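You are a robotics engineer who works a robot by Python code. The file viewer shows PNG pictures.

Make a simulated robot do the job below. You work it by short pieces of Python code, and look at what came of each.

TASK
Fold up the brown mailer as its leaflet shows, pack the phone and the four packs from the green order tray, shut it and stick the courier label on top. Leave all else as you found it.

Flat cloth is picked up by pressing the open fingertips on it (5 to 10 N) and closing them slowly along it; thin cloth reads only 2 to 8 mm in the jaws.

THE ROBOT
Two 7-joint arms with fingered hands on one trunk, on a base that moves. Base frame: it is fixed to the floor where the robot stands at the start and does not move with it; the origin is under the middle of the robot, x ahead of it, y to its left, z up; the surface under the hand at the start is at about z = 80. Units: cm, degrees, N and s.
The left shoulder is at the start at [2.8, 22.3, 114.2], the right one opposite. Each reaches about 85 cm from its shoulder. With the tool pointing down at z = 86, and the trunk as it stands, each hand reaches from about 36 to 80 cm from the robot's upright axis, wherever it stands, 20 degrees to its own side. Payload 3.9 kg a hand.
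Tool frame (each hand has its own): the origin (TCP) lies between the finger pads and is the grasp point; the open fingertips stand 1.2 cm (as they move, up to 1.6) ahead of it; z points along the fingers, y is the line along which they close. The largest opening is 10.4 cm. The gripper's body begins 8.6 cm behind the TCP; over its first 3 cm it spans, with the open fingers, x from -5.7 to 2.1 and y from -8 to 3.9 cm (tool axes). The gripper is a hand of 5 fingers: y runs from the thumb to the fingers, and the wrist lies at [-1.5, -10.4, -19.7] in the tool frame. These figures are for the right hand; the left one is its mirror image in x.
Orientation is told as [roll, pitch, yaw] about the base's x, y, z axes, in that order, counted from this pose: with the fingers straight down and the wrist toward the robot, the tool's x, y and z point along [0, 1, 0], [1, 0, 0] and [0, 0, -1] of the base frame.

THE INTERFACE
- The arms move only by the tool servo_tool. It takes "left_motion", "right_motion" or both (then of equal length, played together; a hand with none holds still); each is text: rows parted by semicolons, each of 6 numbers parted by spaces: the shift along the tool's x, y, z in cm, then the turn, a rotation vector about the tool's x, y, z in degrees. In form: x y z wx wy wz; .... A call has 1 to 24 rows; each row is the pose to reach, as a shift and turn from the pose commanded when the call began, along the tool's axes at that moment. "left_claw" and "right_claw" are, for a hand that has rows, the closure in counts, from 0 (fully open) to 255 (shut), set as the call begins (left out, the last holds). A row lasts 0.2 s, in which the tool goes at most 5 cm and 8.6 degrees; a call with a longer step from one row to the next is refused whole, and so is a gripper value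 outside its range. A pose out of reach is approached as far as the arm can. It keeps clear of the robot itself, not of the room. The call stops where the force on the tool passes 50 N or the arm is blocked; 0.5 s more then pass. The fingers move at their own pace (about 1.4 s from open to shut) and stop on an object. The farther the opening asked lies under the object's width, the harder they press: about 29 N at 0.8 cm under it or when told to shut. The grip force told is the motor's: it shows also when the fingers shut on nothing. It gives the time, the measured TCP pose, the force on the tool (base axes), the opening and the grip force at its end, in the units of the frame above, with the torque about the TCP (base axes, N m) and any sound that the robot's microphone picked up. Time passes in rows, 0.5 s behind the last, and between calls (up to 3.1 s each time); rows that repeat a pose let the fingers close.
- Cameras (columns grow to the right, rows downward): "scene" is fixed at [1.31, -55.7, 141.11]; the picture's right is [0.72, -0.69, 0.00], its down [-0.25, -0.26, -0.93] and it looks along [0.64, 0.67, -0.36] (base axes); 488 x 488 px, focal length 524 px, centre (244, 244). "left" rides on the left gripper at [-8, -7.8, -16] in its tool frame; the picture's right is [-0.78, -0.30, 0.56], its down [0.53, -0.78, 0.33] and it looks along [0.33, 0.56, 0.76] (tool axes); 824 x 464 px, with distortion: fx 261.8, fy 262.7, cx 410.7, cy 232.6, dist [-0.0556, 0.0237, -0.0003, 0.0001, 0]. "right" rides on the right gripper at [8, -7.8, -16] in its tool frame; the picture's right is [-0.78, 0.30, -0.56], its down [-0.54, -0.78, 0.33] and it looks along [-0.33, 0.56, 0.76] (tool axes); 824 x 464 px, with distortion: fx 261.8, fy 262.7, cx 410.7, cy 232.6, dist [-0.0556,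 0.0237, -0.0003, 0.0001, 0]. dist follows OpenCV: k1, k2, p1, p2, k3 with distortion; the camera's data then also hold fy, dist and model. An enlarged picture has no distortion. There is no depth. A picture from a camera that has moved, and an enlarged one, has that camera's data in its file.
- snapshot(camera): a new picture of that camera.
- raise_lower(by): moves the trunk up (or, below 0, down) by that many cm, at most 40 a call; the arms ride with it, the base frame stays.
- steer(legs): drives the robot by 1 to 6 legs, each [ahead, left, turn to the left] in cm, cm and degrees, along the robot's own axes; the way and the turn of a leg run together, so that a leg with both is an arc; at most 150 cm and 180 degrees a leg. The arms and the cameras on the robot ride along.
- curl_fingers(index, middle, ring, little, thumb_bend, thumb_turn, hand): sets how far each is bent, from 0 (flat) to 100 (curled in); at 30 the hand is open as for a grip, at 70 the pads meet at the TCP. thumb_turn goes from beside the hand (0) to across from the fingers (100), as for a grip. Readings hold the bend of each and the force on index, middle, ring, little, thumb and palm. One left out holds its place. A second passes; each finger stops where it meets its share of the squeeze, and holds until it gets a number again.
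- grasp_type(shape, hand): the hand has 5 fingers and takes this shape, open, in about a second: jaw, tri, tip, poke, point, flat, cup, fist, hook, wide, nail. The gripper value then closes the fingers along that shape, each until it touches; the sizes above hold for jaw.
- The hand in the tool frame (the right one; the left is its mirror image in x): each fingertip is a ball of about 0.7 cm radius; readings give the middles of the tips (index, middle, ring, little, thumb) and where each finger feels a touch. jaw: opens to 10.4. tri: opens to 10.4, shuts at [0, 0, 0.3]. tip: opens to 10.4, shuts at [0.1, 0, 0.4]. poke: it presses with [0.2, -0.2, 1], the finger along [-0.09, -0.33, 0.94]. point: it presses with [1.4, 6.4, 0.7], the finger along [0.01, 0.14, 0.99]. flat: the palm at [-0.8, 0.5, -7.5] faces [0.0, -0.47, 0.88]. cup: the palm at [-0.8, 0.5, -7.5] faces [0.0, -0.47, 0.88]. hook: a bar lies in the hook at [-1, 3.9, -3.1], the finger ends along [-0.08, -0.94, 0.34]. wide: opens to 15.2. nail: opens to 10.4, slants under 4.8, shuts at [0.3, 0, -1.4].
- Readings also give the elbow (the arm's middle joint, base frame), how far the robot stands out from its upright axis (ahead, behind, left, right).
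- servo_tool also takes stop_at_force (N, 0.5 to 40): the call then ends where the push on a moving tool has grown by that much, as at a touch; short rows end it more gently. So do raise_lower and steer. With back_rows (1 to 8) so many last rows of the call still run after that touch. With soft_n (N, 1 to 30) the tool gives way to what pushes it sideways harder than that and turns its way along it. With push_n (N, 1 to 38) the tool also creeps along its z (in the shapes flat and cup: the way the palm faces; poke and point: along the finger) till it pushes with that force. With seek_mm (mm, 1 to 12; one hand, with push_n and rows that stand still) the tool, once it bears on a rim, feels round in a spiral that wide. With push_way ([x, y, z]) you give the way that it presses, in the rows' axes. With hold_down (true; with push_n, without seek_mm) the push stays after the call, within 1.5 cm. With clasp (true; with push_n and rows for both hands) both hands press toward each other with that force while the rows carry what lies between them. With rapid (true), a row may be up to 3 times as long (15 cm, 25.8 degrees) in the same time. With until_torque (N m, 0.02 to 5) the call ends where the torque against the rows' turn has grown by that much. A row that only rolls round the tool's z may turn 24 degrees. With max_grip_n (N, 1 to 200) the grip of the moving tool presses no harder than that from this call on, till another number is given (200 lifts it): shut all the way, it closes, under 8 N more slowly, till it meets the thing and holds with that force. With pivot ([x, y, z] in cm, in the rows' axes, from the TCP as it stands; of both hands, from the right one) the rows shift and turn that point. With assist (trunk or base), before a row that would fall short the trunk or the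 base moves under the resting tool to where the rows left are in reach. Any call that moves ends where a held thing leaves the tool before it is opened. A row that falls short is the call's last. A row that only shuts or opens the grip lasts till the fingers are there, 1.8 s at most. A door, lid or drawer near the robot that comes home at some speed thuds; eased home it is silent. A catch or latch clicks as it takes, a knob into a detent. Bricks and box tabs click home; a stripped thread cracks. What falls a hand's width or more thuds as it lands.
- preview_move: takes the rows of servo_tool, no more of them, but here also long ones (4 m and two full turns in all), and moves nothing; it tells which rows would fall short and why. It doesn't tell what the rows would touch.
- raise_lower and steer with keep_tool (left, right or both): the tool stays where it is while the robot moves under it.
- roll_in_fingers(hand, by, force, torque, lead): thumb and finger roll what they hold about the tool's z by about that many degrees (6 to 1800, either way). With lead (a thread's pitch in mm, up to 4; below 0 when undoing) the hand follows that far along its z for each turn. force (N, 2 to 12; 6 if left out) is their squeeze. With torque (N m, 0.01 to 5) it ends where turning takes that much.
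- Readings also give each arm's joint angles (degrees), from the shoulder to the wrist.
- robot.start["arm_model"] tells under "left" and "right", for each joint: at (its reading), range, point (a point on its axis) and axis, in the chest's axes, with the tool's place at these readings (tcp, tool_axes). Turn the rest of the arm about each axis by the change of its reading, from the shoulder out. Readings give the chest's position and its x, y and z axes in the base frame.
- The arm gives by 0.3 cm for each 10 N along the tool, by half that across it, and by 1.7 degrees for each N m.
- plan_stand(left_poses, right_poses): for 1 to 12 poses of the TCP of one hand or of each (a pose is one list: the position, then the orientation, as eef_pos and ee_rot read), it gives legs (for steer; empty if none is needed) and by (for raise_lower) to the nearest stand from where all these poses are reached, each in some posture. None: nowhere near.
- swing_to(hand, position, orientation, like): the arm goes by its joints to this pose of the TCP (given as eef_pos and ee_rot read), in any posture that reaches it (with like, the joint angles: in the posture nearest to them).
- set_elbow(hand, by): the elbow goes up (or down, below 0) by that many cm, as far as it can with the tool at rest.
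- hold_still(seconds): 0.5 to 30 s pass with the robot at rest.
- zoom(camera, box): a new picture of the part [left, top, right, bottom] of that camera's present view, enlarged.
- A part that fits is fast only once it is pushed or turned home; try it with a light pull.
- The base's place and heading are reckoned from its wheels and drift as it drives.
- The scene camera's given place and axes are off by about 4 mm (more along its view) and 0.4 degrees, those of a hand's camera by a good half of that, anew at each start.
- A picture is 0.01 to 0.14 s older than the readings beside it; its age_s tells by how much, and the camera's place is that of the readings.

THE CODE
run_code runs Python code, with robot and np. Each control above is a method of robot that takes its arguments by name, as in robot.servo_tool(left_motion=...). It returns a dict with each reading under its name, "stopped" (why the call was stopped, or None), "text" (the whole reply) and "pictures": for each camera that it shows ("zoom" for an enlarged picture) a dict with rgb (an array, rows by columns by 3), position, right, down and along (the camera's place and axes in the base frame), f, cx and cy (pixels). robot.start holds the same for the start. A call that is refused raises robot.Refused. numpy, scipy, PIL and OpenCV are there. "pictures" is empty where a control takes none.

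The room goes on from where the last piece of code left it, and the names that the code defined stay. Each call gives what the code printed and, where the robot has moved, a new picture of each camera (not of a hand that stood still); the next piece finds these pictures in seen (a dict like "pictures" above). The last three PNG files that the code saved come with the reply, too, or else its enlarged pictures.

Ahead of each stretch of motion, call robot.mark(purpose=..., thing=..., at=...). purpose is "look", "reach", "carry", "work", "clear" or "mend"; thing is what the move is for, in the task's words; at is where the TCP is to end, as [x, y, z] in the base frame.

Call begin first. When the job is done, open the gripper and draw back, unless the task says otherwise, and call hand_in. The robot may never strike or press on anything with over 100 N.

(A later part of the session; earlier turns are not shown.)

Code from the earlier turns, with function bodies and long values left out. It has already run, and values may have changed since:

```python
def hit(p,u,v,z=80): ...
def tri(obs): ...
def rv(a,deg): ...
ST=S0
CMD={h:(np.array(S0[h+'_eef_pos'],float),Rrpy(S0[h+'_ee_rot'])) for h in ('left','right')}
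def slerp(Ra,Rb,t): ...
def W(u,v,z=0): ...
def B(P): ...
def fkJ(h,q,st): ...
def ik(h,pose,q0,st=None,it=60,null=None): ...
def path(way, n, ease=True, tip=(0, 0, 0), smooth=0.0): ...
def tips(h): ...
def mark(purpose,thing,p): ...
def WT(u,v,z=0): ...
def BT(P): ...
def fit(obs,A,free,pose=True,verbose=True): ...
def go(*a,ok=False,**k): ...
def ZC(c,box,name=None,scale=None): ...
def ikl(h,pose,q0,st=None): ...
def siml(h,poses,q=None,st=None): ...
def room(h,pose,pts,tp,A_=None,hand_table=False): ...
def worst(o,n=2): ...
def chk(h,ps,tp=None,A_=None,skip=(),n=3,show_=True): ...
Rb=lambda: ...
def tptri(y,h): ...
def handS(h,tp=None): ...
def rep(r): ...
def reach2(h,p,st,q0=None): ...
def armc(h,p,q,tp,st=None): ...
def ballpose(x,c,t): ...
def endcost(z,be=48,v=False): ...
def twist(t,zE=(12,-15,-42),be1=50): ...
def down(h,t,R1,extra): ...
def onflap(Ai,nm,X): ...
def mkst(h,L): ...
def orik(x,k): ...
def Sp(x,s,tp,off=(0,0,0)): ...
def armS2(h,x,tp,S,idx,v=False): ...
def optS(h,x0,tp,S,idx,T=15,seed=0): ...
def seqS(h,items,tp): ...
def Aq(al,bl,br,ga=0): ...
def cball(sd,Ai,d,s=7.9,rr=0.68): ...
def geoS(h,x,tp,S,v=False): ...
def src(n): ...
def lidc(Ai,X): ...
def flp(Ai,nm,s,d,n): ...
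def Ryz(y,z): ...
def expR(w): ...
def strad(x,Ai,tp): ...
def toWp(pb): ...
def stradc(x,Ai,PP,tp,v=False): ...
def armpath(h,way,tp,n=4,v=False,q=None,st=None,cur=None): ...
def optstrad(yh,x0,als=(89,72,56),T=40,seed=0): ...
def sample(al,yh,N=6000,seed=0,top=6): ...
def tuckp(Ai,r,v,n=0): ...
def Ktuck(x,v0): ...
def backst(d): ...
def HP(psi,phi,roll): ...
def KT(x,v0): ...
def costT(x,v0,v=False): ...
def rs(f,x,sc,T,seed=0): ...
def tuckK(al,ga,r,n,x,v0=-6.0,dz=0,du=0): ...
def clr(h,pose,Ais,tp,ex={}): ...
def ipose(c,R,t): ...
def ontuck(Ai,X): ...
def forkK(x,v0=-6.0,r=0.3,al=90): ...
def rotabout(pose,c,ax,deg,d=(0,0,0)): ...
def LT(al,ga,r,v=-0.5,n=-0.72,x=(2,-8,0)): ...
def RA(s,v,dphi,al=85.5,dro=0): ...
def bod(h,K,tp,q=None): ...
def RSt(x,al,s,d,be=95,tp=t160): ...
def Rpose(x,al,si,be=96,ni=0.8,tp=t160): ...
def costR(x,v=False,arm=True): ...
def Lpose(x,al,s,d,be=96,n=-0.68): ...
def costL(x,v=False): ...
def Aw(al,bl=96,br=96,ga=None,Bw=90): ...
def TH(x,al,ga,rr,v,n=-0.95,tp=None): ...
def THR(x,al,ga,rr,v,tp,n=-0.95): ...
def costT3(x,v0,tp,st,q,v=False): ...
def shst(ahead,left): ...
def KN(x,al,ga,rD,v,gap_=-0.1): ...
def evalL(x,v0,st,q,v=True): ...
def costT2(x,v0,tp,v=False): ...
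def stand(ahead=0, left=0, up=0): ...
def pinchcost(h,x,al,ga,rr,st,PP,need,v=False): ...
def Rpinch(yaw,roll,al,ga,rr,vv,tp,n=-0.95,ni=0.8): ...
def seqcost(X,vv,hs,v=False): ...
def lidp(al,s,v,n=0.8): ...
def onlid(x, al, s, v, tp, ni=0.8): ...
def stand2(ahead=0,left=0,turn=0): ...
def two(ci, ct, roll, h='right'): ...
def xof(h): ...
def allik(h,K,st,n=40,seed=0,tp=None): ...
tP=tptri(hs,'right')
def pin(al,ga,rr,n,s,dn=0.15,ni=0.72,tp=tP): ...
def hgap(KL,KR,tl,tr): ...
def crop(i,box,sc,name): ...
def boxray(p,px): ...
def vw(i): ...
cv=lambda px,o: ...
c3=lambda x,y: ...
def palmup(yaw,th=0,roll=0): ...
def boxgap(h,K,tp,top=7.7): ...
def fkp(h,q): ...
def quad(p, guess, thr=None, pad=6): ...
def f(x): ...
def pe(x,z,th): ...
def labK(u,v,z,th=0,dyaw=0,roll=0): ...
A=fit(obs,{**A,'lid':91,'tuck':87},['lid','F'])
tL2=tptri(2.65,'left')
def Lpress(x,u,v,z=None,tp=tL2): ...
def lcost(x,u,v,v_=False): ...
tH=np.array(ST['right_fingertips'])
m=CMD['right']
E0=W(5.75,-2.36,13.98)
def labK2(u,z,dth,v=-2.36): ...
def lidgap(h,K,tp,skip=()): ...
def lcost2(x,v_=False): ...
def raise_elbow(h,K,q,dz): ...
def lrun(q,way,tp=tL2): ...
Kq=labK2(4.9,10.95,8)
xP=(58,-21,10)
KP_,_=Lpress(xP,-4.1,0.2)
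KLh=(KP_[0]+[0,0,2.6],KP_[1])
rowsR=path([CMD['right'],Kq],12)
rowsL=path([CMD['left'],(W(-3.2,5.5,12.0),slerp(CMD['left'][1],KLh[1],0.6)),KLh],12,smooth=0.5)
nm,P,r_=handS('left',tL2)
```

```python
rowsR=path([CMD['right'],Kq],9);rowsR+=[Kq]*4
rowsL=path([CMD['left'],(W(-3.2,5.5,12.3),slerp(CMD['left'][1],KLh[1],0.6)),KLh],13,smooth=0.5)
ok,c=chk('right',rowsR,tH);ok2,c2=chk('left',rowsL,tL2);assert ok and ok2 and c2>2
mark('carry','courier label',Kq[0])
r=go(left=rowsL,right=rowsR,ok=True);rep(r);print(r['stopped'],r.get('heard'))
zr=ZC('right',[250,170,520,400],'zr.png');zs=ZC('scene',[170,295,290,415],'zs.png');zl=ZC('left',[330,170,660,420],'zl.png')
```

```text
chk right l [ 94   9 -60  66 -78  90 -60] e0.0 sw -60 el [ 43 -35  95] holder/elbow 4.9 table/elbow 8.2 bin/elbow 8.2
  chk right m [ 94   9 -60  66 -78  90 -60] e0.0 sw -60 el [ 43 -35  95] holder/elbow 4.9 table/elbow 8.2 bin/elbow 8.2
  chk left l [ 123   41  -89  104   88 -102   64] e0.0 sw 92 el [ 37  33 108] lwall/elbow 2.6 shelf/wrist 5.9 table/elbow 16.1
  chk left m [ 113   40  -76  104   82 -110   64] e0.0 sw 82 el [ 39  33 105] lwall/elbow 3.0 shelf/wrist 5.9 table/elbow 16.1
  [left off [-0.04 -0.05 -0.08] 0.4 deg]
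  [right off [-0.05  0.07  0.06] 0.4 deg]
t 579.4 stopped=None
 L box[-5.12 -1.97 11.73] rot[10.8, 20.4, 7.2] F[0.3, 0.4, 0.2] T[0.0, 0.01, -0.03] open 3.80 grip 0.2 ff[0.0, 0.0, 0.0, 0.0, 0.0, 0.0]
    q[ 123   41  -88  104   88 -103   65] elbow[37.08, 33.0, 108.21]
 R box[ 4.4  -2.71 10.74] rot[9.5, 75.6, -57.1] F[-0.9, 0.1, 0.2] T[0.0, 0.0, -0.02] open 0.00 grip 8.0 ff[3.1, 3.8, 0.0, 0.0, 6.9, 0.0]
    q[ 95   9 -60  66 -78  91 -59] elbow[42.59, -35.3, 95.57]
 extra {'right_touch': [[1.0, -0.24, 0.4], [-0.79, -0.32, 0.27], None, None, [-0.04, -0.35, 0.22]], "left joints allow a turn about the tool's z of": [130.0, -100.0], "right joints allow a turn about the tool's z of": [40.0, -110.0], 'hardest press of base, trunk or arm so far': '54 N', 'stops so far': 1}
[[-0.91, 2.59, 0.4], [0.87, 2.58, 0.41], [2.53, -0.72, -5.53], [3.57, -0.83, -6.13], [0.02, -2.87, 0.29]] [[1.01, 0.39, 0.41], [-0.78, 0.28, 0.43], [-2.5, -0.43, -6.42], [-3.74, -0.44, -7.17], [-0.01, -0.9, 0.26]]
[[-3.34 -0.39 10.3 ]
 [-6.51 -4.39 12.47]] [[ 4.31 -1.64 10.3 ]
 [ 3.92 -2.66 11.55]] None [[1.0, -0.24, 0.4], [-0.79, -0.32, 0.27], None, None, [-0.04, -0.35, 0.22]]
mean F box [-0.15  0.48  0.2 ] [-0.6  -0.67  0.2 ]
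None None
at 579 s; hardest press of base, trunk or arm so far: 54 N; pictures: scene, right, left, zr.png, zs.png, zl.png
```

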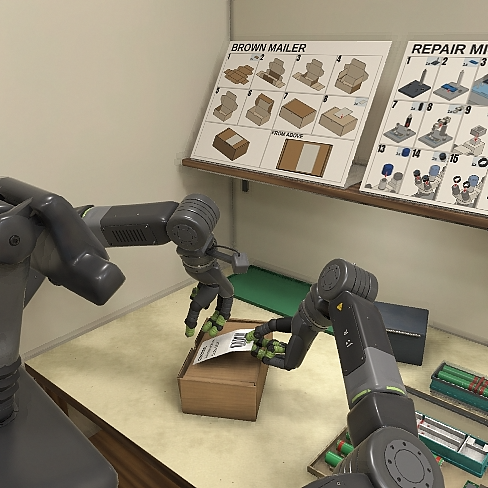

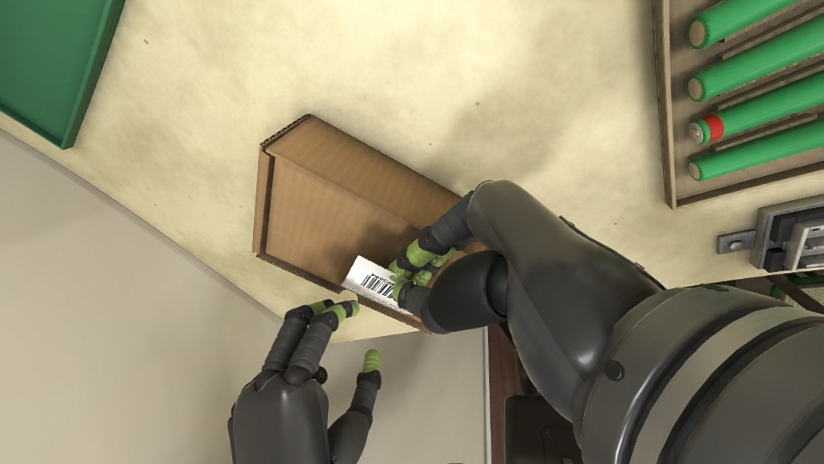

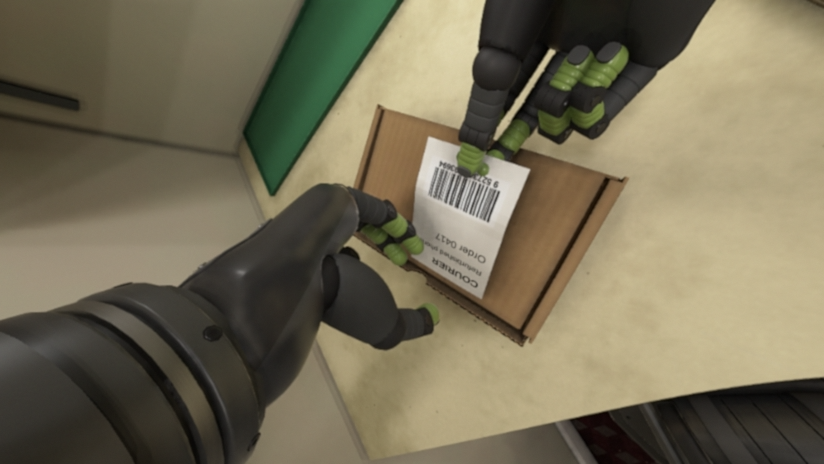

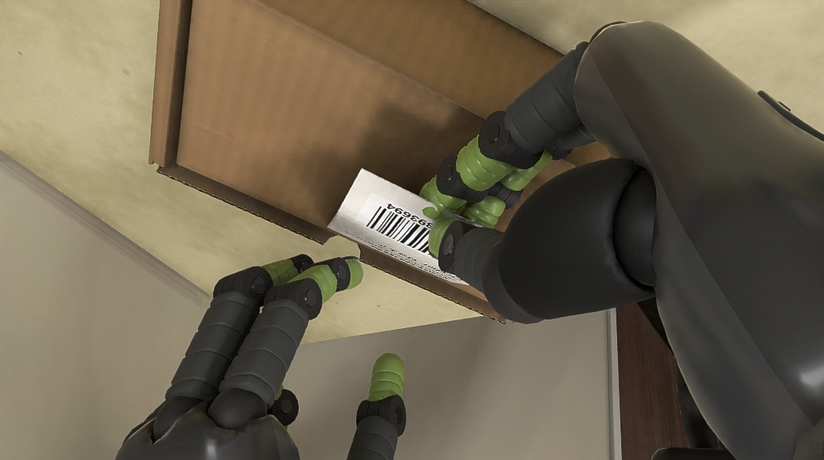

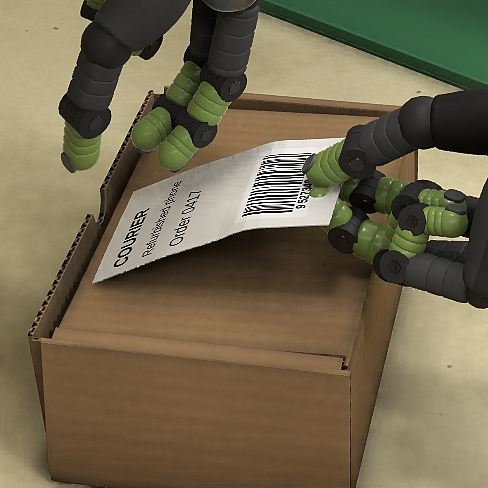

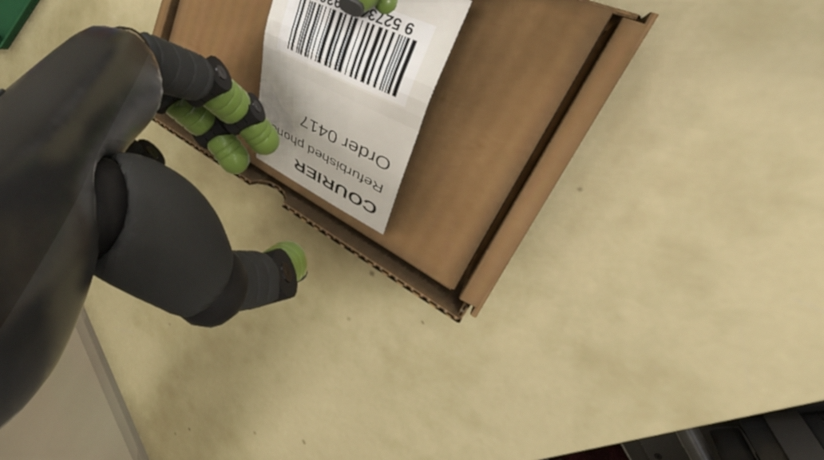

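```python
print([B(hit(zl,*px,87.2)).round(2) for px in [(384,233),(256,156),(459,290),(300,196)]],B(tri([(zl,384,233),(zs,93,283)])[0]).round(2))
Kd=(CMD['left'][0]+Rb()@np.array([-0.2,-0.2,-3.0]),CMD['left'][1]);rowsL=path([CMD['left'],Kd],9,ease=False)
ok2,c2=chk('left',rowsL,tL2);assert ok2 and c2>1.8
mark('work','courier label',Kd[0])
r=go(left=rowsL,stop_at_force=4,ok=True);rep(r);print(r['stopped'],r.get('heard'))
zs=ZC('scene',[170,295,290,415],'zs.png');zl=ZC('left',[330,130,660,380],'zl.png')
```

```text
[array([-5.52, -6.28,  7.2 ]), array([-5.58,  1.24,  7.2 ]), array([-5.96, -9.99,  7.2 ]), array([-6.19, -1.89,  7.2 ])] [-5.57 -6.26  7.06]
  chk left l [123  42 -93 107  87 -99  66] e0.0 sw 95 el [ 37  34 108] lwall/elbow 2.2 table/upper 19.5 shelf/palm 23.4
  chk left m [ 120   42  -90  107   86 -101   66] e0.0 sw 92 el [ 37  34 107] lwall/elbow 2.2 table/upper 18.9 shelf/palm 23.4
  [left resynced; off by [0.05 0.06 0.6 ]]
t 581.8 stopped=stopped in row 9 (left hand): the force on the tool changed by as much as was asked; the commanded pose now lies on the row's line, as far along as the tool got
 L box[-5.36 -2.03  9.41] rot[10.7, 20.4, 7.1] F[0.8, -0.3, 1.1] T[-0.04, -0.01, -0.02] open 3.92 grip 0.0 ff[1.6, 0.0, 0.1, 0.1, 0.1, 0.1]
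    q[ 120   42  -88  107   86 -102   66] elbow[37.3, 33.5, 106.86]
 extra {'left_touch': [[-1.34, 2.76, 1.18], None, None, None, None], 'right_touch': [[0.9, -0.32, 0.42], [-0.74, -0.35, 0.32], None, None, [0.12, -0.29, 0.19]], "left joints allow a turn about the tool's z of": [140.0, -100.0], 'hardest press of base, trunk or arm so far': '54 N', 'stops so far': 1, 'stopped in row 9 (left hand)': "the force on the tool changed by as much as was asked; the commanded pose now lies on the row's line, as far along as the tool got"}
[[-0.91, 2.67, 0.41], [0.87, 2.58, 0.41], [2.53, -0.72, -5.53], [3.57, -0.83, -6.13], [0.02, -2.87, 0.29]] [[0.86, 0.28, 0.29], [-0.8, 0.22, 0.28], [-2.5, -0.43, -6.42], [-3.74, -0.44, -7.17], [0.15, -0.92, 0.26]]
[[-3.54 -0.4   7.94]
 [-6.75 -4.45 10.15]] [[ 4.34 -1.83 10.39]
 [ 3.93 -2.52 11.53]] [[-1.34, 2.76, 1.18], None, None, None, None] [[0.9, -0.32, 0.42], [-0.74, -0.35, 0.32], None, None, [0.12, -0.29, 0.19]]
mean F box [0.71 0.48 1.1 ] [-0.23  0.53  0.5 ]
stopped in row 9 (left hand): the force on the tool changed by as much as was asked; the commanded pose now lies on the row's line, as far along as the tool got None
at 582 s; hardest press of base, trunk or arm so far: 54 N; pictures: scene, left, zs.png, zl.png
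```

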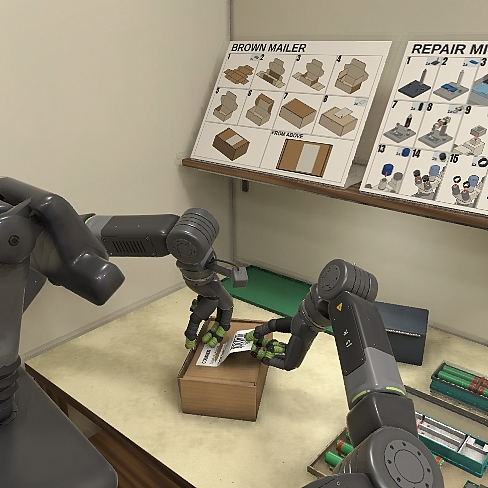

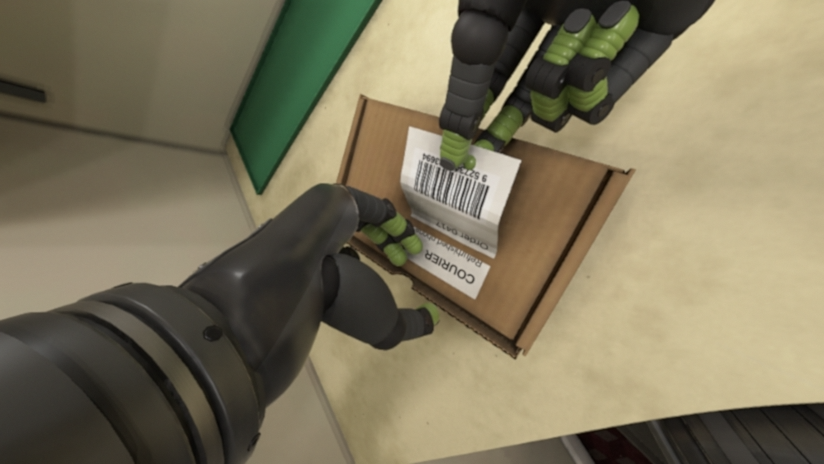

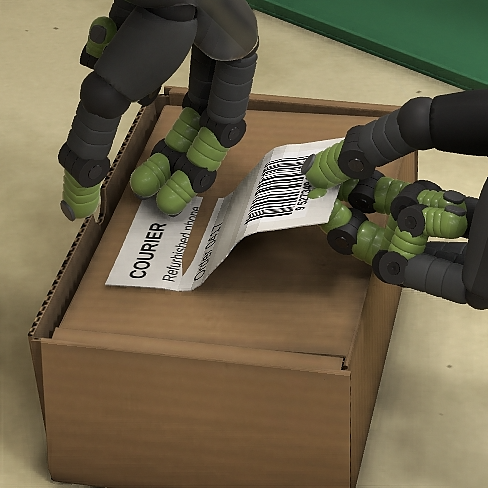

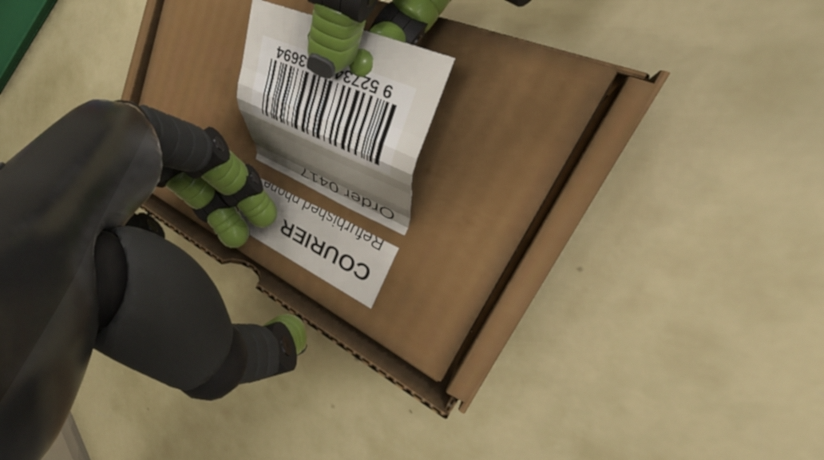

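```python
for z in (87.15,87.35):
    print([B(hit(zl,*px,z)).round(2).tolist() for px in [(372,307),(252,233),(442,381),(300,283),(398,248)]])
print('back edge',[B(hit(zl,*px,87.5)).round(2).tolist() for px in [(616,70),(500,36),(650,74),(444,19)]])
print('stereo',B(tri([(zl,372,307),(zs,105,284)])[0]).round(2),B(tri([(zl,454,58),(zs,330,226)])[0]).round(2),B(tri([(zl,416,160),(zs,247,230)])[0]).round(2))
print('scene',[B(hit(zs,*px,z)).round(2).tolist() for px,z in [((105,284),87.2),((60,327),87.2),((100,243),87.2),((385,225),87.5),((362,320),87.5)]])
ZC('scene',[190,335,250,385],'zs2.png');ZC('left',[410,190,540,320],'zl2.png')
```

```text
[[-4.85, -6.52, 7.15], [-4.87, -0.15, 7.15], [-5.93, -10.01, 7.15], [-5.7, -3.29, 7.15], [-2.11, -6.43, 7.15]]
[[-4.76, -6.55, 7.35], [-4.78, -0.25, 7.35], [-5.83, -10.0, 7.35], [-5.6, -3.36, 7.35], [-2.05, -6.46, 7.35]]
back edge [[6.16, -9.93, 7.5], [6.22, -6.47, 7.5], [6.31, -10.74, 7.5], [6.27, -4.49, 7.5]]
stereo [-4.89 -6.52  7.22] [ 4.84 -6.22 11.06] [ 1.53 -6.41 10.62]
scene [[-4.97, -6.45, 7.2], [-6.03, -9.79, 7.2], [-6.01, -3.42, 7.2], [6.44, -0.28, 7.5], [6.49, -7.57, 7.5]]
at 582 s; hardest press of base, trunk or arm so far: 54 N; pictures: zs2.png, zl2.png
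```

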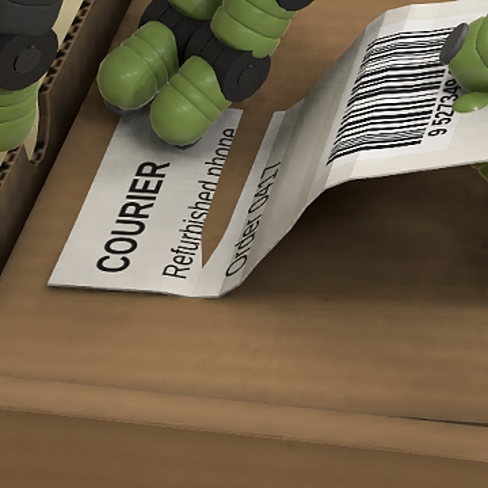

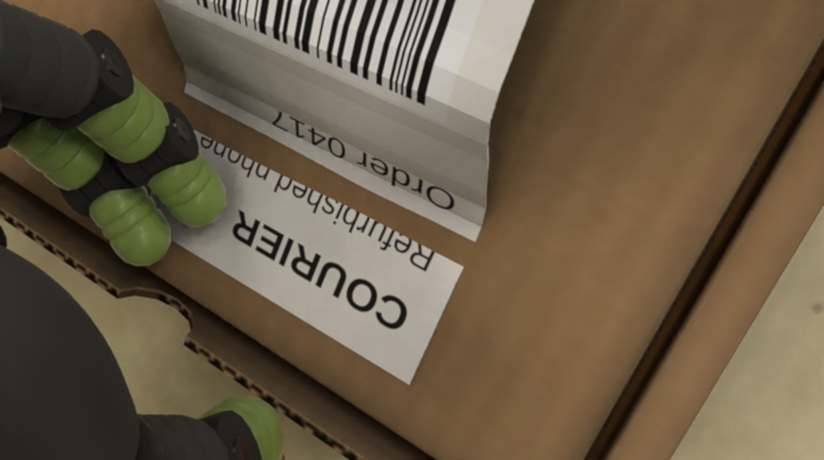

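```python
KLu=(CMD['left'][0]+Rb()@np.array([0,0,1.6]),CMD['left'][1]);KRf=(CMD['right'][0]+Rb()@np.array([-0.55,0.1,-0.05]),CMD['right'][1])
rowsL=path([CMD['left'],KLu],4);rowsR=[CMD['right']]+path([CMD['right'],KRf],3)
mark('work','courier label',KRf[0])
r=go(left=rowsL,right=rowsR,ok=True);rep(r);print(r['stopped'],r.get('heard'))
zs=ZC('scene',[170,295,290,415],'zs.png');zl=ZC('left',[330,130,660,380],'zl.png')
```

```text
[left off [-0.07 -0.14 -0.06] 0.1 deg]
  [right off [ 0.18 -0.1   0.01] 0.0 deg]
t 583.2 stopped=None
 L box[-5.29 -2.17 10.95] rot[10.7, 20.5, 7.1] F[-0.5, 0.4, 0.5] T[-0.01, 0.01, 0.02] open 3.88 grip 0.1 ff[0.1, 0.0, 0.0, 0.0, 0.1, 0.1]
    q[ 122   42  -88  105   87 -103   65] elbow[36.97, 32.89, 107.07]
 R box[ 4.   -2.54 10.66] rot[9.3, 75.6, -57.2] F[-2.4, -0.8, 1.7] T[-0.02, 0.01, -0.01] open 0.00 grip 8.1 ff[4.6, 3.0, 0.0, 0.1, 8.1, 0.0]
    q[ 95   8 -60  66 -78  90 -59] elbow[42.85, -34.85, 95.22]
 extra {'right_touch': [[0.87, -0.3, 0.37], [-0.81, -0.3, 0.33], None, None, [-0.03, -0.3, 0.25]], "left joints allow a turn about the tool's z of": [130.0, -100.0], "right joints allow a turn about the tool's z of": [40.0, -110.0], 'hardest press of base, trunk or arm so far': '54 N', 'stops so far': 1}
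[[-0.91, 2.67, 0.41], [0.87, 2.58, 0.41], [2.53, -0.72, -5.53], [3.57, -0.83, -6.13], [0.02, -2.87, 0.29]] [[0.86, 0.28, 0.29], [-0.8, 0.22, 0.28], [-2.5, -0.43, -6.42], [-3.74, -0.44, -7.17], [0.15, -0.92, 0.26]]
[[-3.47 -0.54  9.48]
 [-6.68 -4.58 11.69]] [[ 3.97 -1.64 10.35]
 [ 3.56 -2.33 11.49]] None [[0.87, -0.3, 0.37], [-0.81, -0.3, 0.33], None, None, [-0.03, -0.3, 0.25]]
mean F box [-0.62 -0.17  0.5 ] [-0.75 -2.42  1.7 ]
None None
at 583 s; hardest press of base, trunk or arm so far: 54 N; pictures: scene, right, left, zs.png, zl.png
```

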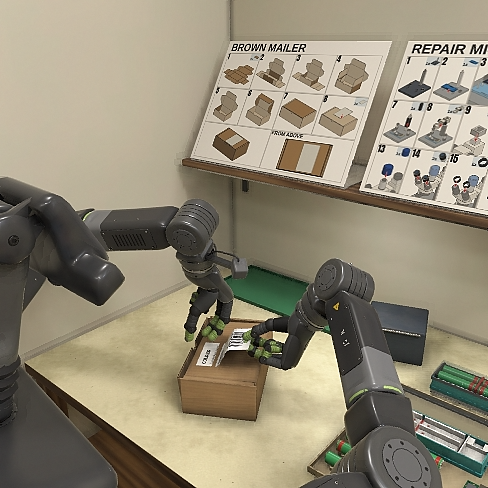

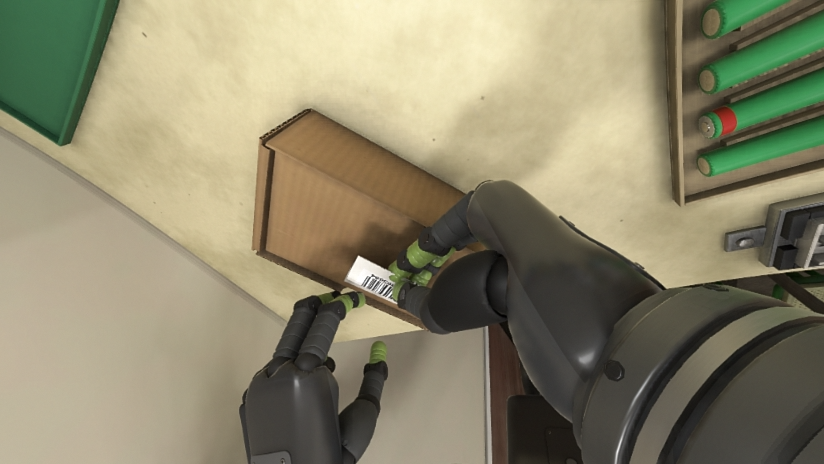

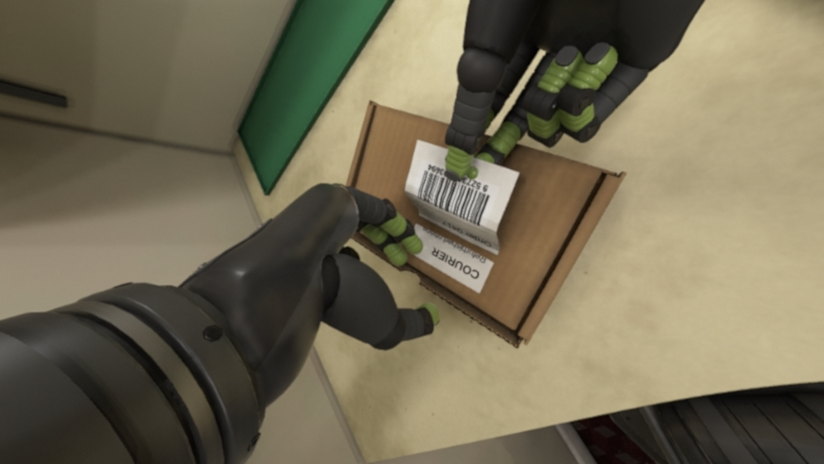

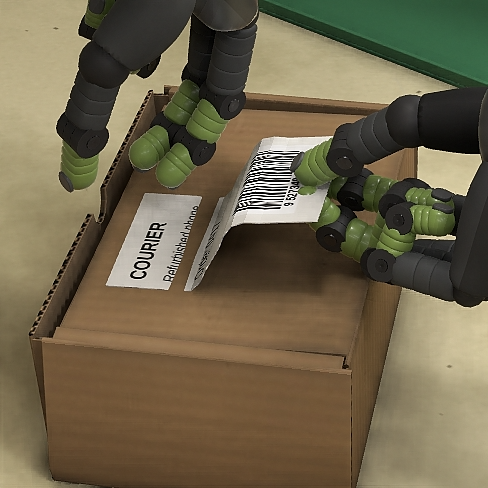

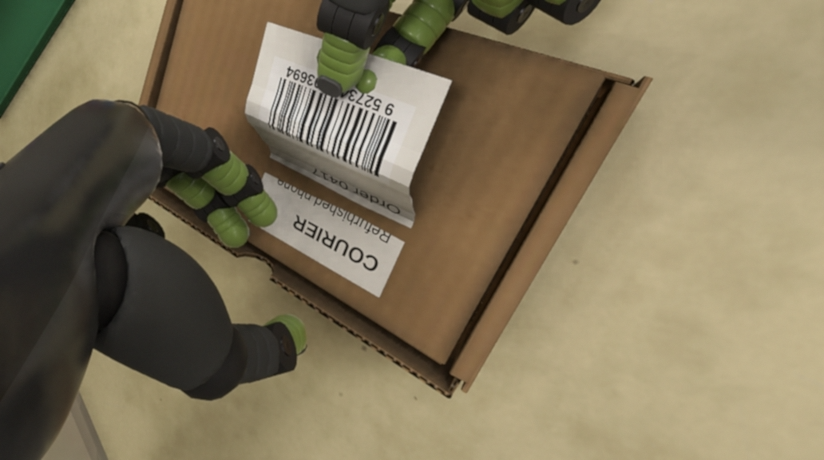

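```python
K0=CMD['right'];sh=lambda K,d:(K[0]+Rb()@np.array(d,float),K[1])
way=[K0,sh(K0,(0.6,0,0.7)),sh(K0,(4.5,0,0.8)),sh(K0,(10,1.5,4.5))]
rowsR=[way[1]]+path(way[1:],10,smooth=0.2);t1=tptri(1.3,'right')
print([lidgap('right',K,t1)[0] for K in rowsR[:5]])
ok,c=chk('right',rowsR,t1);assert ok and c>2.5
mark('clear','courier label',rowsR[-1][0])
r=go(right=rowsR,right_claw=225,max_grip_n=200,ok=True);rep(r);print(r['stopped'],r.get('heard'))
zs=ZC('scene',[170,295,290,415],'zs.png');zl=ZC('left',[330,100,660,370],'zl.png')
```

```text
[np.float64(0.27), np.float64(0.5), np.float64(0.73), np.float64(1.46), np.float64(2.38)]
  chk right l [105   5 -59  37 -75 101 -77] e0.0 sw -61 el [ 43 -33 101] shelf/cam 3.7 holder/elbow 5.2 bin/elbow 7.9
  chk right m [105   5 -58  37 -76 101 -77] e0.0 sw -60 el [ 43 -33 101] shelf/cam 3.7 holder/elbow 5.2 bin/elbow 7.9
  [right off [0.08 0.13 0.02] 0.1 deg]
t 585.8 stopped=None
 R box[13.76 -0.99 15.17] rot[9.4, 75.6, -57.2] F[-0.4, -0.3, 0.5] T[0.0, -0.02, 0.02] open 1.39 grip 0.0 ff[0.0, 0.0, 0.1, 0.0, 0.1, 0.1]
    q[105   6 -58  39 -76 101 -76] elbow[43.31, -33.6, 100.93]
 extra {"right joints allow a turn about the tool's z of": [10.0, -100.0], 'hardest press of base, trunk or arm so far': '54 N', 'stops so far': 1}
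[[-0.91, 2.67, 0.41], [0.87, 2.58, 0.41], [2.53, -0.72, -5.53], [3.57, -0.83, -6.13], [0.02, -2.87, 0.29]] [[0.85, 1.45, 0.33], [-0.96, 1.29, 0.41], [-2.48, -0.73, -5.59], [-3.62, -0.83, -6.18], [0.03, -1.43, 0.28]]
[[-3.49 -0.52  9.46]
 [-6.7  -4.57 11.67]] [[13.99 -0.11 13.72]
 [13.15 -0.88 16.49]] None None
mean F box [-0.08  0.06 -0.9 ] [ 0.01 -0.5   0.5 ]
None None
at 586 s; hardest press of base, trunk or arm so far: 54 N; pictures: scene, right, zs.png, zl.png
```

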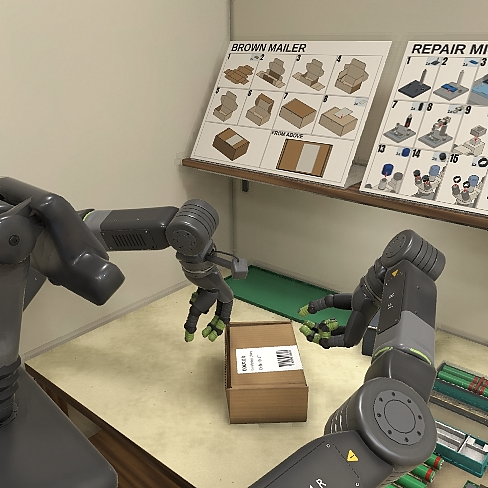

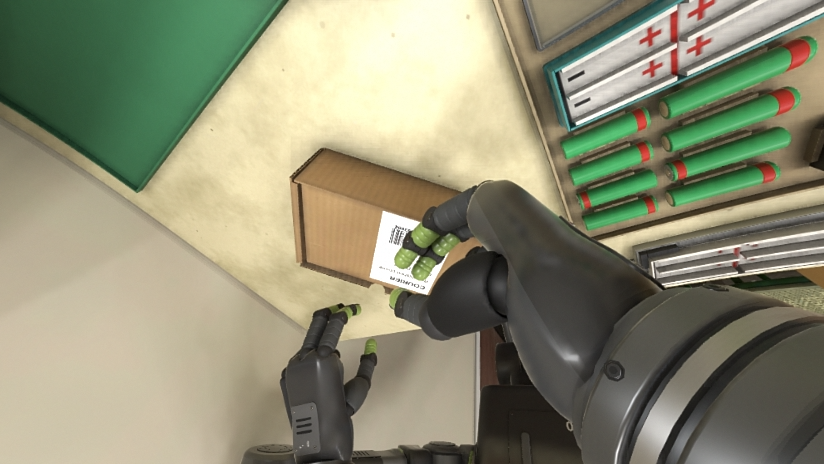

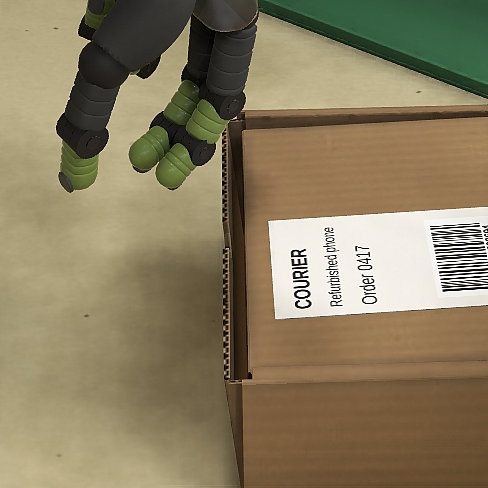

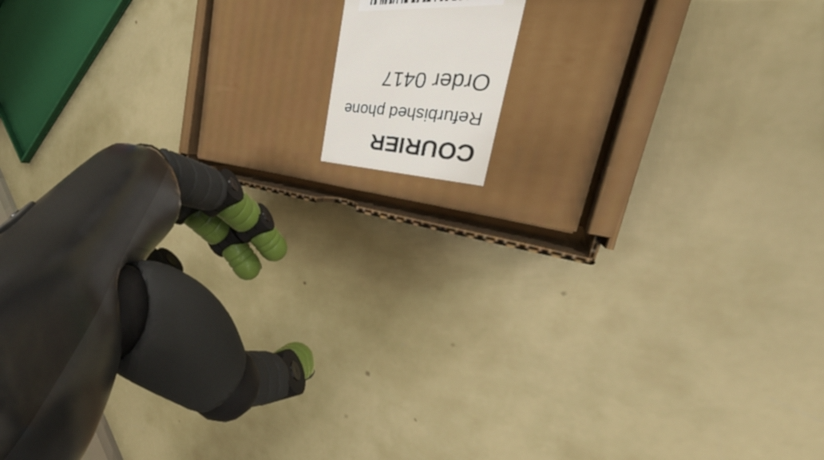

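```python
zs=ZC('scene',[205,305,335,435],'zs.png');zl=ZC('left',[370,30,680,290],'zl.png');zr=ZC('right',[270,130,500,310],'zr.png')
```

```text
at 586 s; hardest press of base, trunk or arm so far: 54 N; pictures: zs.png, zl.png, zr.png
```

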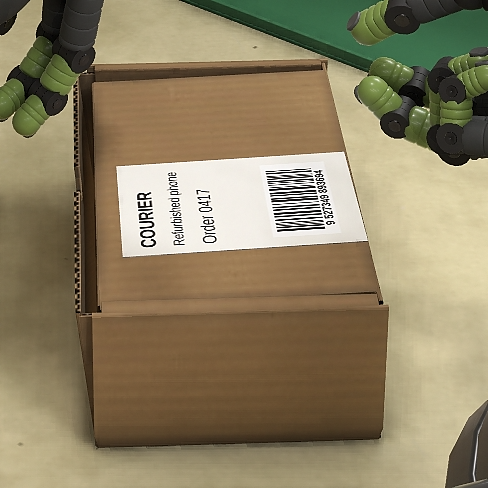

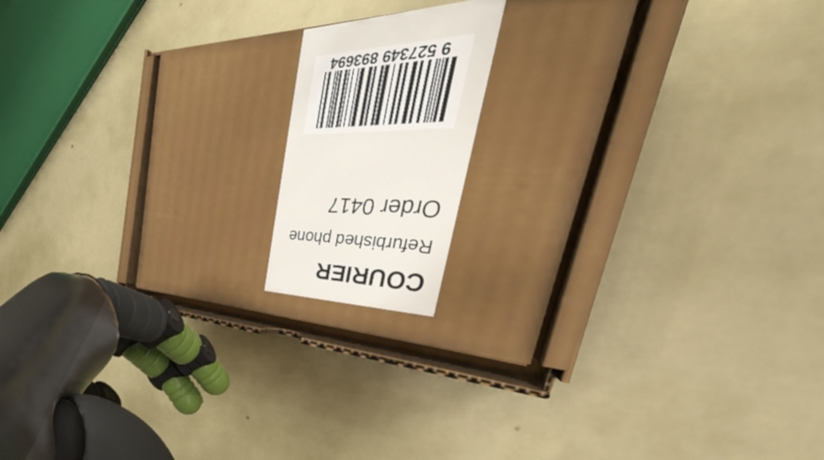

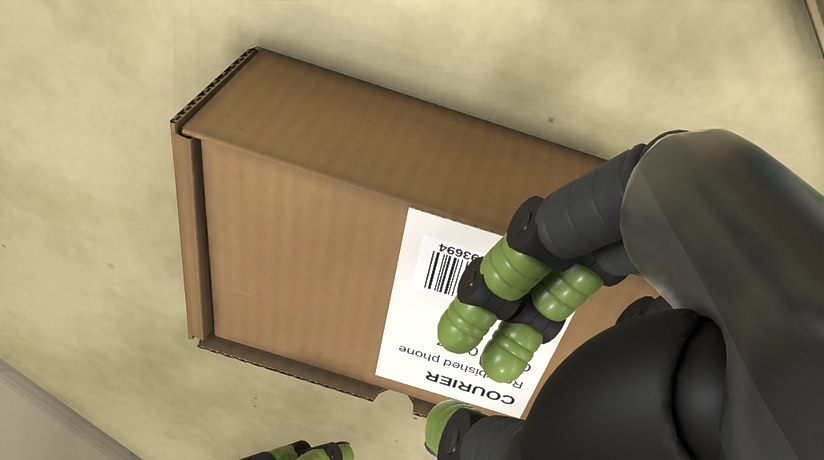

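```python
obs=[(zl,'lid',(13.55,9.72),(158,54)),(zl,'lid',(25.9,9.72),(137,288)),(zl,'SL',(6.55,17.95),(146,52)),(zl,'F',(-13.45,-10.5),(548,392)),(zl,'SR',(-6.55,-17.95),(568,381)),(zl,'lid',(25.9,-9.72),(532,362)),
(zs,'SR',(-6.55,-17.95),(91,316)),(zs,'SR',(6.55,-17.95),(388,308)),(zs,'SR',(-6.55,-10.8),(96,446)),(zs,'SR',(6.55,-10.8),(382,438)),(zs,'F',(-13.45,-10.5),(80,313)),(zs,'SL',(6.55,17.95),(326,62)),
(zr,'SL',(6.55,17.95),(172,121)),(zr,'SL',(6.55,10.8),(257,46)),(zr,'SL',(-6.55,17.95),(189,337))]
A=fit(obs,{**A,'lid':91},['lid','F']);print('alpha',180-A['B']-A['lid'])
print([B(tri([(zl,*l_),(zs,*s_)])[0]).round(2).tolist() for l_,s_ in [((435,316),(122,257)),((265,290),(117,166)),((303,29),(345,152))]])
print('L tips',B(tips('left'))[[0,1,4]].round(1),xof('left'),'R tips',B(tips('right'))[[0,1,4]].round(1))
print([BT(W(u,v,0))[:2].round(1).tolist() for u,v in [(6.6,11),(6.6,-11),(-7,11),(-7,-11)]])
for x in [(50,-16,3),(30,-14,3),(70,-16,2),(50,-12,0)]:
    Ks=[Lpress(x,u,-2.6)[0] for u in (-3.2,1,5.0)];q=np.array(ST['left_joint angles']);print(x,round(Lpress(x,0,0)[1],2),lidgap('left',Ks[0],tL2,('index','middle')))
    q,o,pts=lrun(q,[CMD['left'],Ks[0]]);print('    ',q.round(),'e%.1f clear %.1f'%(o[:,0].max(),o[:,1].min()),worst(room('left',Ks[0],pts,tL2),1))
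    q,o,pts=lrun(q,Ks);print('    ',q.round(),'e%.1f clear %.1f'%(o[:,0].max(),o[:,1].min()),hgap(Ks[-1],CMD['right'],tL2,t1))
```

```text
box at [  9.47 -12.97] turn -47.0 {'lid': np.float64(91.7), 'F': np.float64(85.7)} res [0.12 0.12 0.11 0.16 0.24 0.04 0.04 0.11 0.11 0.07 0.12 0.15 0.05 0.15
 0.16]
alpha -2.369499263598641
[[-5.0, -6.26, 7.12], [-5.04, 1.26, 7.14], [6.28, 1.47, 7.47]]
L tips [[ -9.6   2.    9.5]
 [-10.9   3.2   9.8]
 [-13.6  -1.2  11.7]] [ 45.13917431 -20.7305206   10.02174053] R tips [[ 7.5 -1.4 13.7]
 [ 6.7 -3.  13.8]
 [ 6.5 -2.  16.5]]
[[22.0, -10.3], [5.9, -25.3], [12.8, -0.4], [-3.3, -15.3]]
(50, -16, 3) 0.07 (np.float64(0.48), 'middleM')
     [120.  32. -89. 103.  84. -95.  79.] e0.0 clear 3.0 lwall/elbow 7.4
     [119.  19. -90.  83.  82. -93.  73.] e0.0 clear 8.0 (np.float64(-1.7), 'palm', 'thumb')
(30, -14, 3) 0.07 (np.float64(0.53), 'middleM')
     [118.  37. -87. 107.  82. -89.  59.] e0.0 clear 2.8 lwall/elbow 5.0
     [117.  24. -88.  88.  81. -87.  54.] e0.0 clear 5.6 (np.float64(-1.8), 'palm', 'thumb')
(70, -16, 2) 0.04 (np.float64(0.44), 'middleM')
     [ 122.   28.  -92.  101.   86. -100.  100.] e0.0 clear 3.2 lwall/elbow 9.3
     [120.  15. -93.  80.  84. -97.  92.] e0.0 clear 9.9 (np.float64(-1.2), 'palm', 'thumb')
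(50, -12, 0) 0.02 (np.float64(0.52), 'middleM')
     [119.  35. -88. 108.  80. -93.  83.] e0.0 clear 2.8 lwall/elbow 6.0
     [118.  22. -89.  89.  78. -90.  77.] e0.0 clear 6.6 (np.float64(-1.7), 'palm', 'thumb')
at 586 s; hardest press of base, trunk or arm so far: 54 N; pictures: none, as the robot has not moved
```

```python
xD=(42,-11,1.5);zc=lambda u:7.95+0.033*(u+3.5)
def dab(u,dz): return Lpress(xD,u,-2.45,zc(u)+dz)[0]
K0=CMD['right'];best=None
for p_,yw in [((23,-27,19),55),((21,-29,20),60),((24,-30,19),45),((22,-31,22),50)]:
    KR_=(WT(*p_),palmup(yw,10));rr_=path([K0,KR_],12);oo=siml('right',rr_);cc=min((min(room('right',K,o[2],tP).items(),key=lambda kv:kv[1]) for o,K in zip(oo,rr_)),key=lambda kv:kv[1]);g_=hgap(dab(4.4,0),KR_,tL2,tP)
    print(p_,yw,cc,g_,lidgap('right',KR_,tP),oo[-1][0].round(),round(max(o[1] for o in oo),2))
    if best is None or min(cc[1],g_[0])>best[0]: best=(min(cc[1],g_[0]),rr_)
rowsR=best[1]+[best[1][-1]]*5
rowsL=path([CMD['left'],dab(-4,3.0),dab(0.3,2.0),dab(0.6,0.5)],12,smooth=0.3)+[dab(0.6,d) for d in (0.15,-0.15,-0.4,-0.55,-0.55)]
print(min(hgap(a_,b_,tL2,tP)[0] for a_,b_ in zip(rowsL,rowsR)),[lidgap('left',K,tL2)[0] for K in rowsL[:12]],lidgap('left',dab(0.6,0),tL2,('index','middle')))
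ok,c=chk('right',rowsR,tP);ok2,c2=chk('left',rowsL,tL2)
```

```text
(23, -27, 19) 55 ('bin/elbow', np.float64(2.9499829388338297)) (np.float64(7.9), 'palm', 'littleP') (np.float64(12.8), 'middleM') [104.  19. -62.  62. -92.  73. -16.] 0.0
(21, -29, 20) 60 ('bin/elbow', np.float64(1.1532209560995481)) (np.float64(9.4), 'cam', 'palm') (np.float64(13.54), 'middleM') [104.  23. -59.  64. -88.  77. -22.] 0.0
(24, -30, 19) 45 ('bin/elbow', np.float64(1.4839980395705235)) (np.float64(8.5), 'cam', 'wrist') (np.float64(13.79), 'palm') [104.  22. -63.  66. -98.  72.  -5.] 0.0
(22, -31, 22) 50 ('bin/elbow', np.float64(1.0738903125869141)) (np.float64(9.4), 'cam', 'palm') (np.float64(16.03), 'middleM') [106.  24. -61.  66. -93.  76. -11.] 0.0
11.3 [np.float64(2.08), np.float64(1.81), np.float64(1.79), np.float64(2.0), np.float64(2.24), np.float64(2.47), np.float64(2.5), np.float64(2.31), np.float64(2.03), np.float64(1.54), np.float64(1.01), np.float64(0.32)] (np.float64(0.85), 'middleM')
  chk right l [104  19 -62  62 -92  73 -16] e0.0 sw -65 el [ 42 -41 100] bin/elbow 2.9 shelf/cam 3.7 counter/elbow 8.3
  chk right m [104  19 -61  62 -92  73 -16] e0.0 sw -65 el [ 42 -41 100] bin/elbow 3.0 shelf/cam 3.7 counter/elbow 8.2
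  chk left l [118  30 -89 101  78 -89  72] e0.0 sw 94 el [ 41  28 107] lwall/elbow 2.7 btray/index 14.5 btray2/index 15.6
  chk left m [117  30 -88 101  77 -90  72] e0.0 sw 92 el [ 41  28 106] lwall/elbow 2.7 btray/index 14.5 btray2/index 15.6
at 586 s; hardest press of base, trunk or arm so far: 54 N; pictures: scene
```

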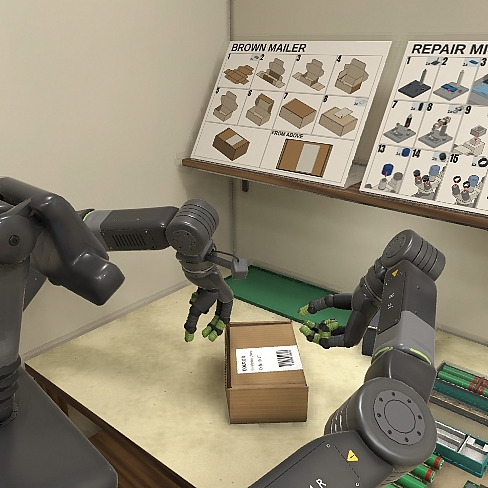

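```python
KR_=(WT(24.5,-25.5,18.5),palmup(55,8));rowsR=path([CMD['right'],KR_],12)+[KR_]*5
gmin=min(hgap(a_,b_,tL2,tP)[0] for a_,b_ in zip(rowsL,rowsR));print(gmin,hgap(dab(4.4,0),KR_,tL2,tP),min(lidgap('right',K,tP)[0] for K in rowsR))
ok,c=chk('right',rowsR,tP);assert ok and ok2 and c>3 and gmin>4
mark('work','courier label',rowsL[-1][0])
r=go(left=rowsL,right=rowsR,right_claw=40,ok=True);rep(r);print(r['stopped'],r.get('heard'))
zs=ZC('scene',[205,305,335,435],'zs.png')
```

```text
11.1 (np.float64(7.4), 'palm', 'littleP') 2.44
  chk right l [104  16 -62  58 -92  70 -18] e0.0 sw -64 el [ 42 -39 100] shelf/cam 3.6 bin/elbow 4.2 holder/elbow 9.0
  chk right m [103  16 -62  58 -93  70 -18] e0.0 sw -64 el [ 42 -39 100] shelf/cam 3.6 bin/elbow 4.2 holder/elbow 9.0
  [left off [ 0.12 -0.2   0.41] 1.1 deg]
  [right off [-0.13  0.12  0.01] 0.3 deg]
t 589.7 stopped=None
 L box[-1.03 -4.24  8.85] rot[0.9, 10.4, 1.0] F[1.3, 1.0, 10.3] T[-0.11, -0.27, 0.03] open 3.88 grip 0.1 ff[10.3, 0.0, 0.0, 0.0, 0.0, 0.1]
    q[116  30 -86 102  76 -91  73] elbow[40.95, 27.2, 106.18]
 R box[19.24  2.46 18.51] rot[-0.7, 82.2, -125.9] F[-0.2, -0.5, 0.2] T[0.04, -0.01, -0.03] open 8.96 grip 0.1 ff[0.0, 0.1, 0.0, 0.1, 0.0, 0.0]
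    q[103  17 -62  59 -93  70 -17] elbow[42.17, -39.44, 100.39]
 extra {'left_touch': [[-1.18, 2.65, 1.08], None, None, None, None], "left joints allow a turn about the tool's z of": [140.0, -110.0], "right joints allow a turn about the tool's z of": [50.0, -80.0], 'hardest press of base, trunk or arm so far': '54 N', 'stops so far': 1}
[[-0.87, 2.52, 0.41], [0.87, 2.58, 0.41], [2.53, -0.72, -5.53], [3.57, -0.83, -6.13], [0.02, -2.87, 0.29]] [[0.85, 5.11, 0.42], [-0.88, 5.09, 0.42], [-2.48, -0.73, -5.59], [-3.62, -0.83, -6.18], [0.06, -5.09, 0.33]]
[[ 1.31 -3.24  7.98]
 [-3.16 -6.17  9.08]] [[20.11  2.28 13.39]
 [19.19  3.48 23.51]] [[-1.18, 2.65, 1.08], None, None, None, None] None
mean F box [ 0.3   1.61 10.3 ] [ 0.18 -0.51  0.2 ]
None None
at 590 s; hardest press of base, trunk or arm so far: 54 N; pictures: scene, right, left, zs.png
```

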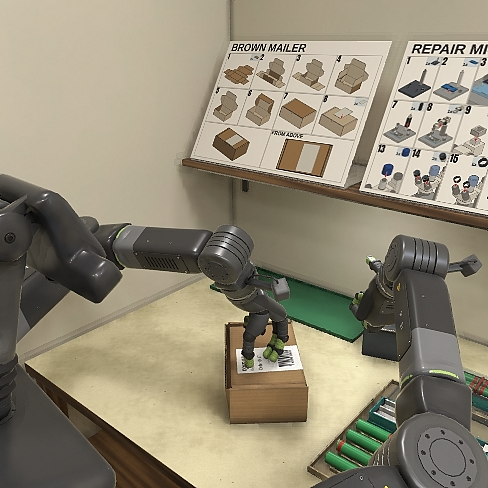

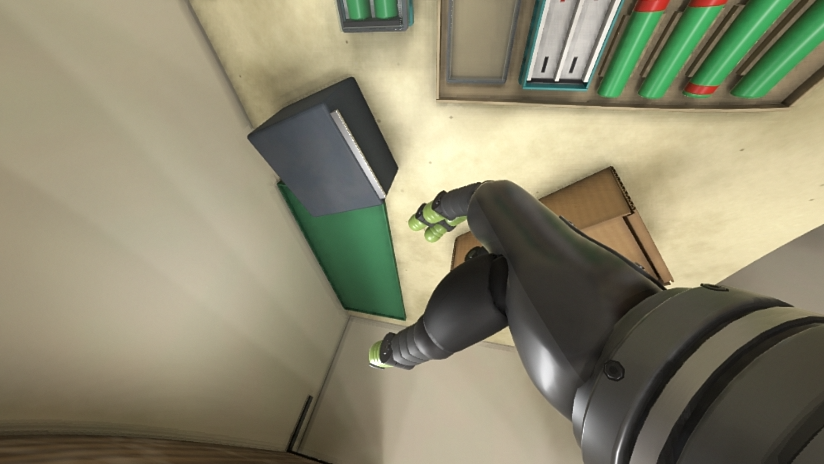

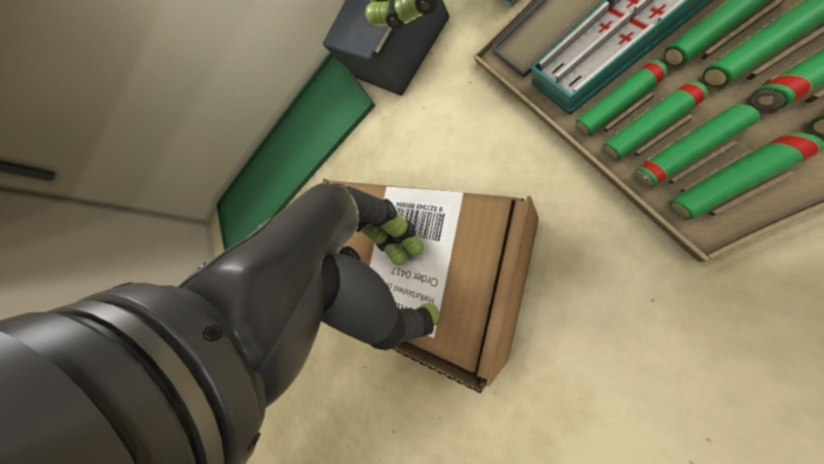

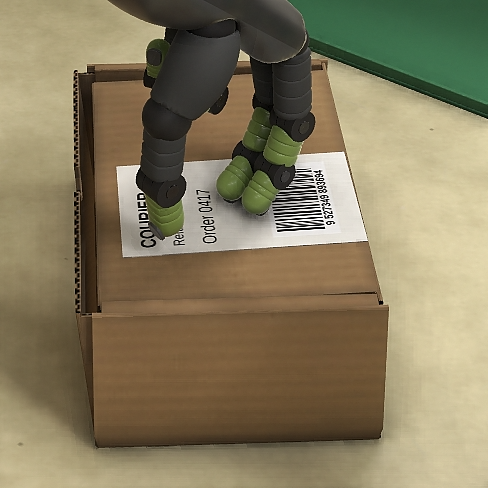

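```python
def dab2(u,v,dz): return Lpress(xD,u,v,zc(u)+dz)[0]
rowsL=path([CMD['left'],dab2(0.9,-2.4,1.0),dab2(3.6,-1.8,1.2),dab2(3.85,-1.7,0.4)],6,ease=False,smooth=0.15)+[dab2(3.85,-1.7,d) for d in (0.05,-0.3,-0.52,-0.52)]
ok2,c2=chk('left',rowsL,tL2);g_=min(hgap(K,CMD['right'],tL2,tP)[0] for K in rowsL);print(g_);assert ok2 and c2>3 and g_>3
mark('work','courier label',rowsL[-1][0])
r=go(left=rowsL,ok=True);rep(r);print(r['stopped'],r.get('heard'))
zs=ZC('scene',[205,305,335,435],'zs.png')
```

```text
chk left l [115  26 -87  93  76 -89  68] e0.0 sw 91 el [ 42  25 106] lwall/elbow 8.6 btray/index 12.8 btray2/index 13.8
  chk left m [115  26 -87  93  76 -89  68] e0.0 sw 91 el [ 42  25 106] lwall/elbow 8.6 btray/index 12.8 btray2/index 13.8
8.0
  [left off [ 0.19 -0.16  0.54] 1.1 deg]
t 592.2 stopped=None
 L box[ 2.25 -3.41  9.11] rot[0.9, 10.4, 1.0] F[2.5, 1.1, 11.2] T[-0.12, -0.28, 0.08] open 3.86 grip 0.0 ff[10.8, 0.0, 0.1, 0.1, 0.0, 0.0]
    q[117  26 -88  93  77 -89  69] elbow[41.97, 25.32, 106.41]
 extra {'left_touch': [[-1.27, 2.65, 1.17], None, None, None, None], "left joints allow a turn about the tool's z of": [130.0, -90.0], 'hardest press of base, trunk or arm so far': '54 N', 'stops so far': 1}
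[[-0.87, 2.52, 0.41], [0.87, 2.58, 0.41], [2.53, -0.72, -5.53], [3.57, -0.83, -6.13], [0.02, -2.87, 0.29]] [[0.85, 5.11, 0.42], [-0.88, 5.09, 0.42], [-2.48, -0.73, -5.59], [-3.62, -0.83, -6.18], [0.06, -5.09, 0.33]]
[[ 4.6  -2.41  8.24]
 [ 0.12 -5.34  9.34]] [[20.13  2.29 13.34]
 [19.21  3.49 23.46]] [[-1.27, 2.65, 1.17], None, None, None, None] None
mean F box [ 1.13  2.49 11.2 ] [ 1.05 -0.27  0.2 ]
None None
at 592 s; hardest press of base, trunk or arm so far: 54 N; pictures: scene, left, zs.png
```

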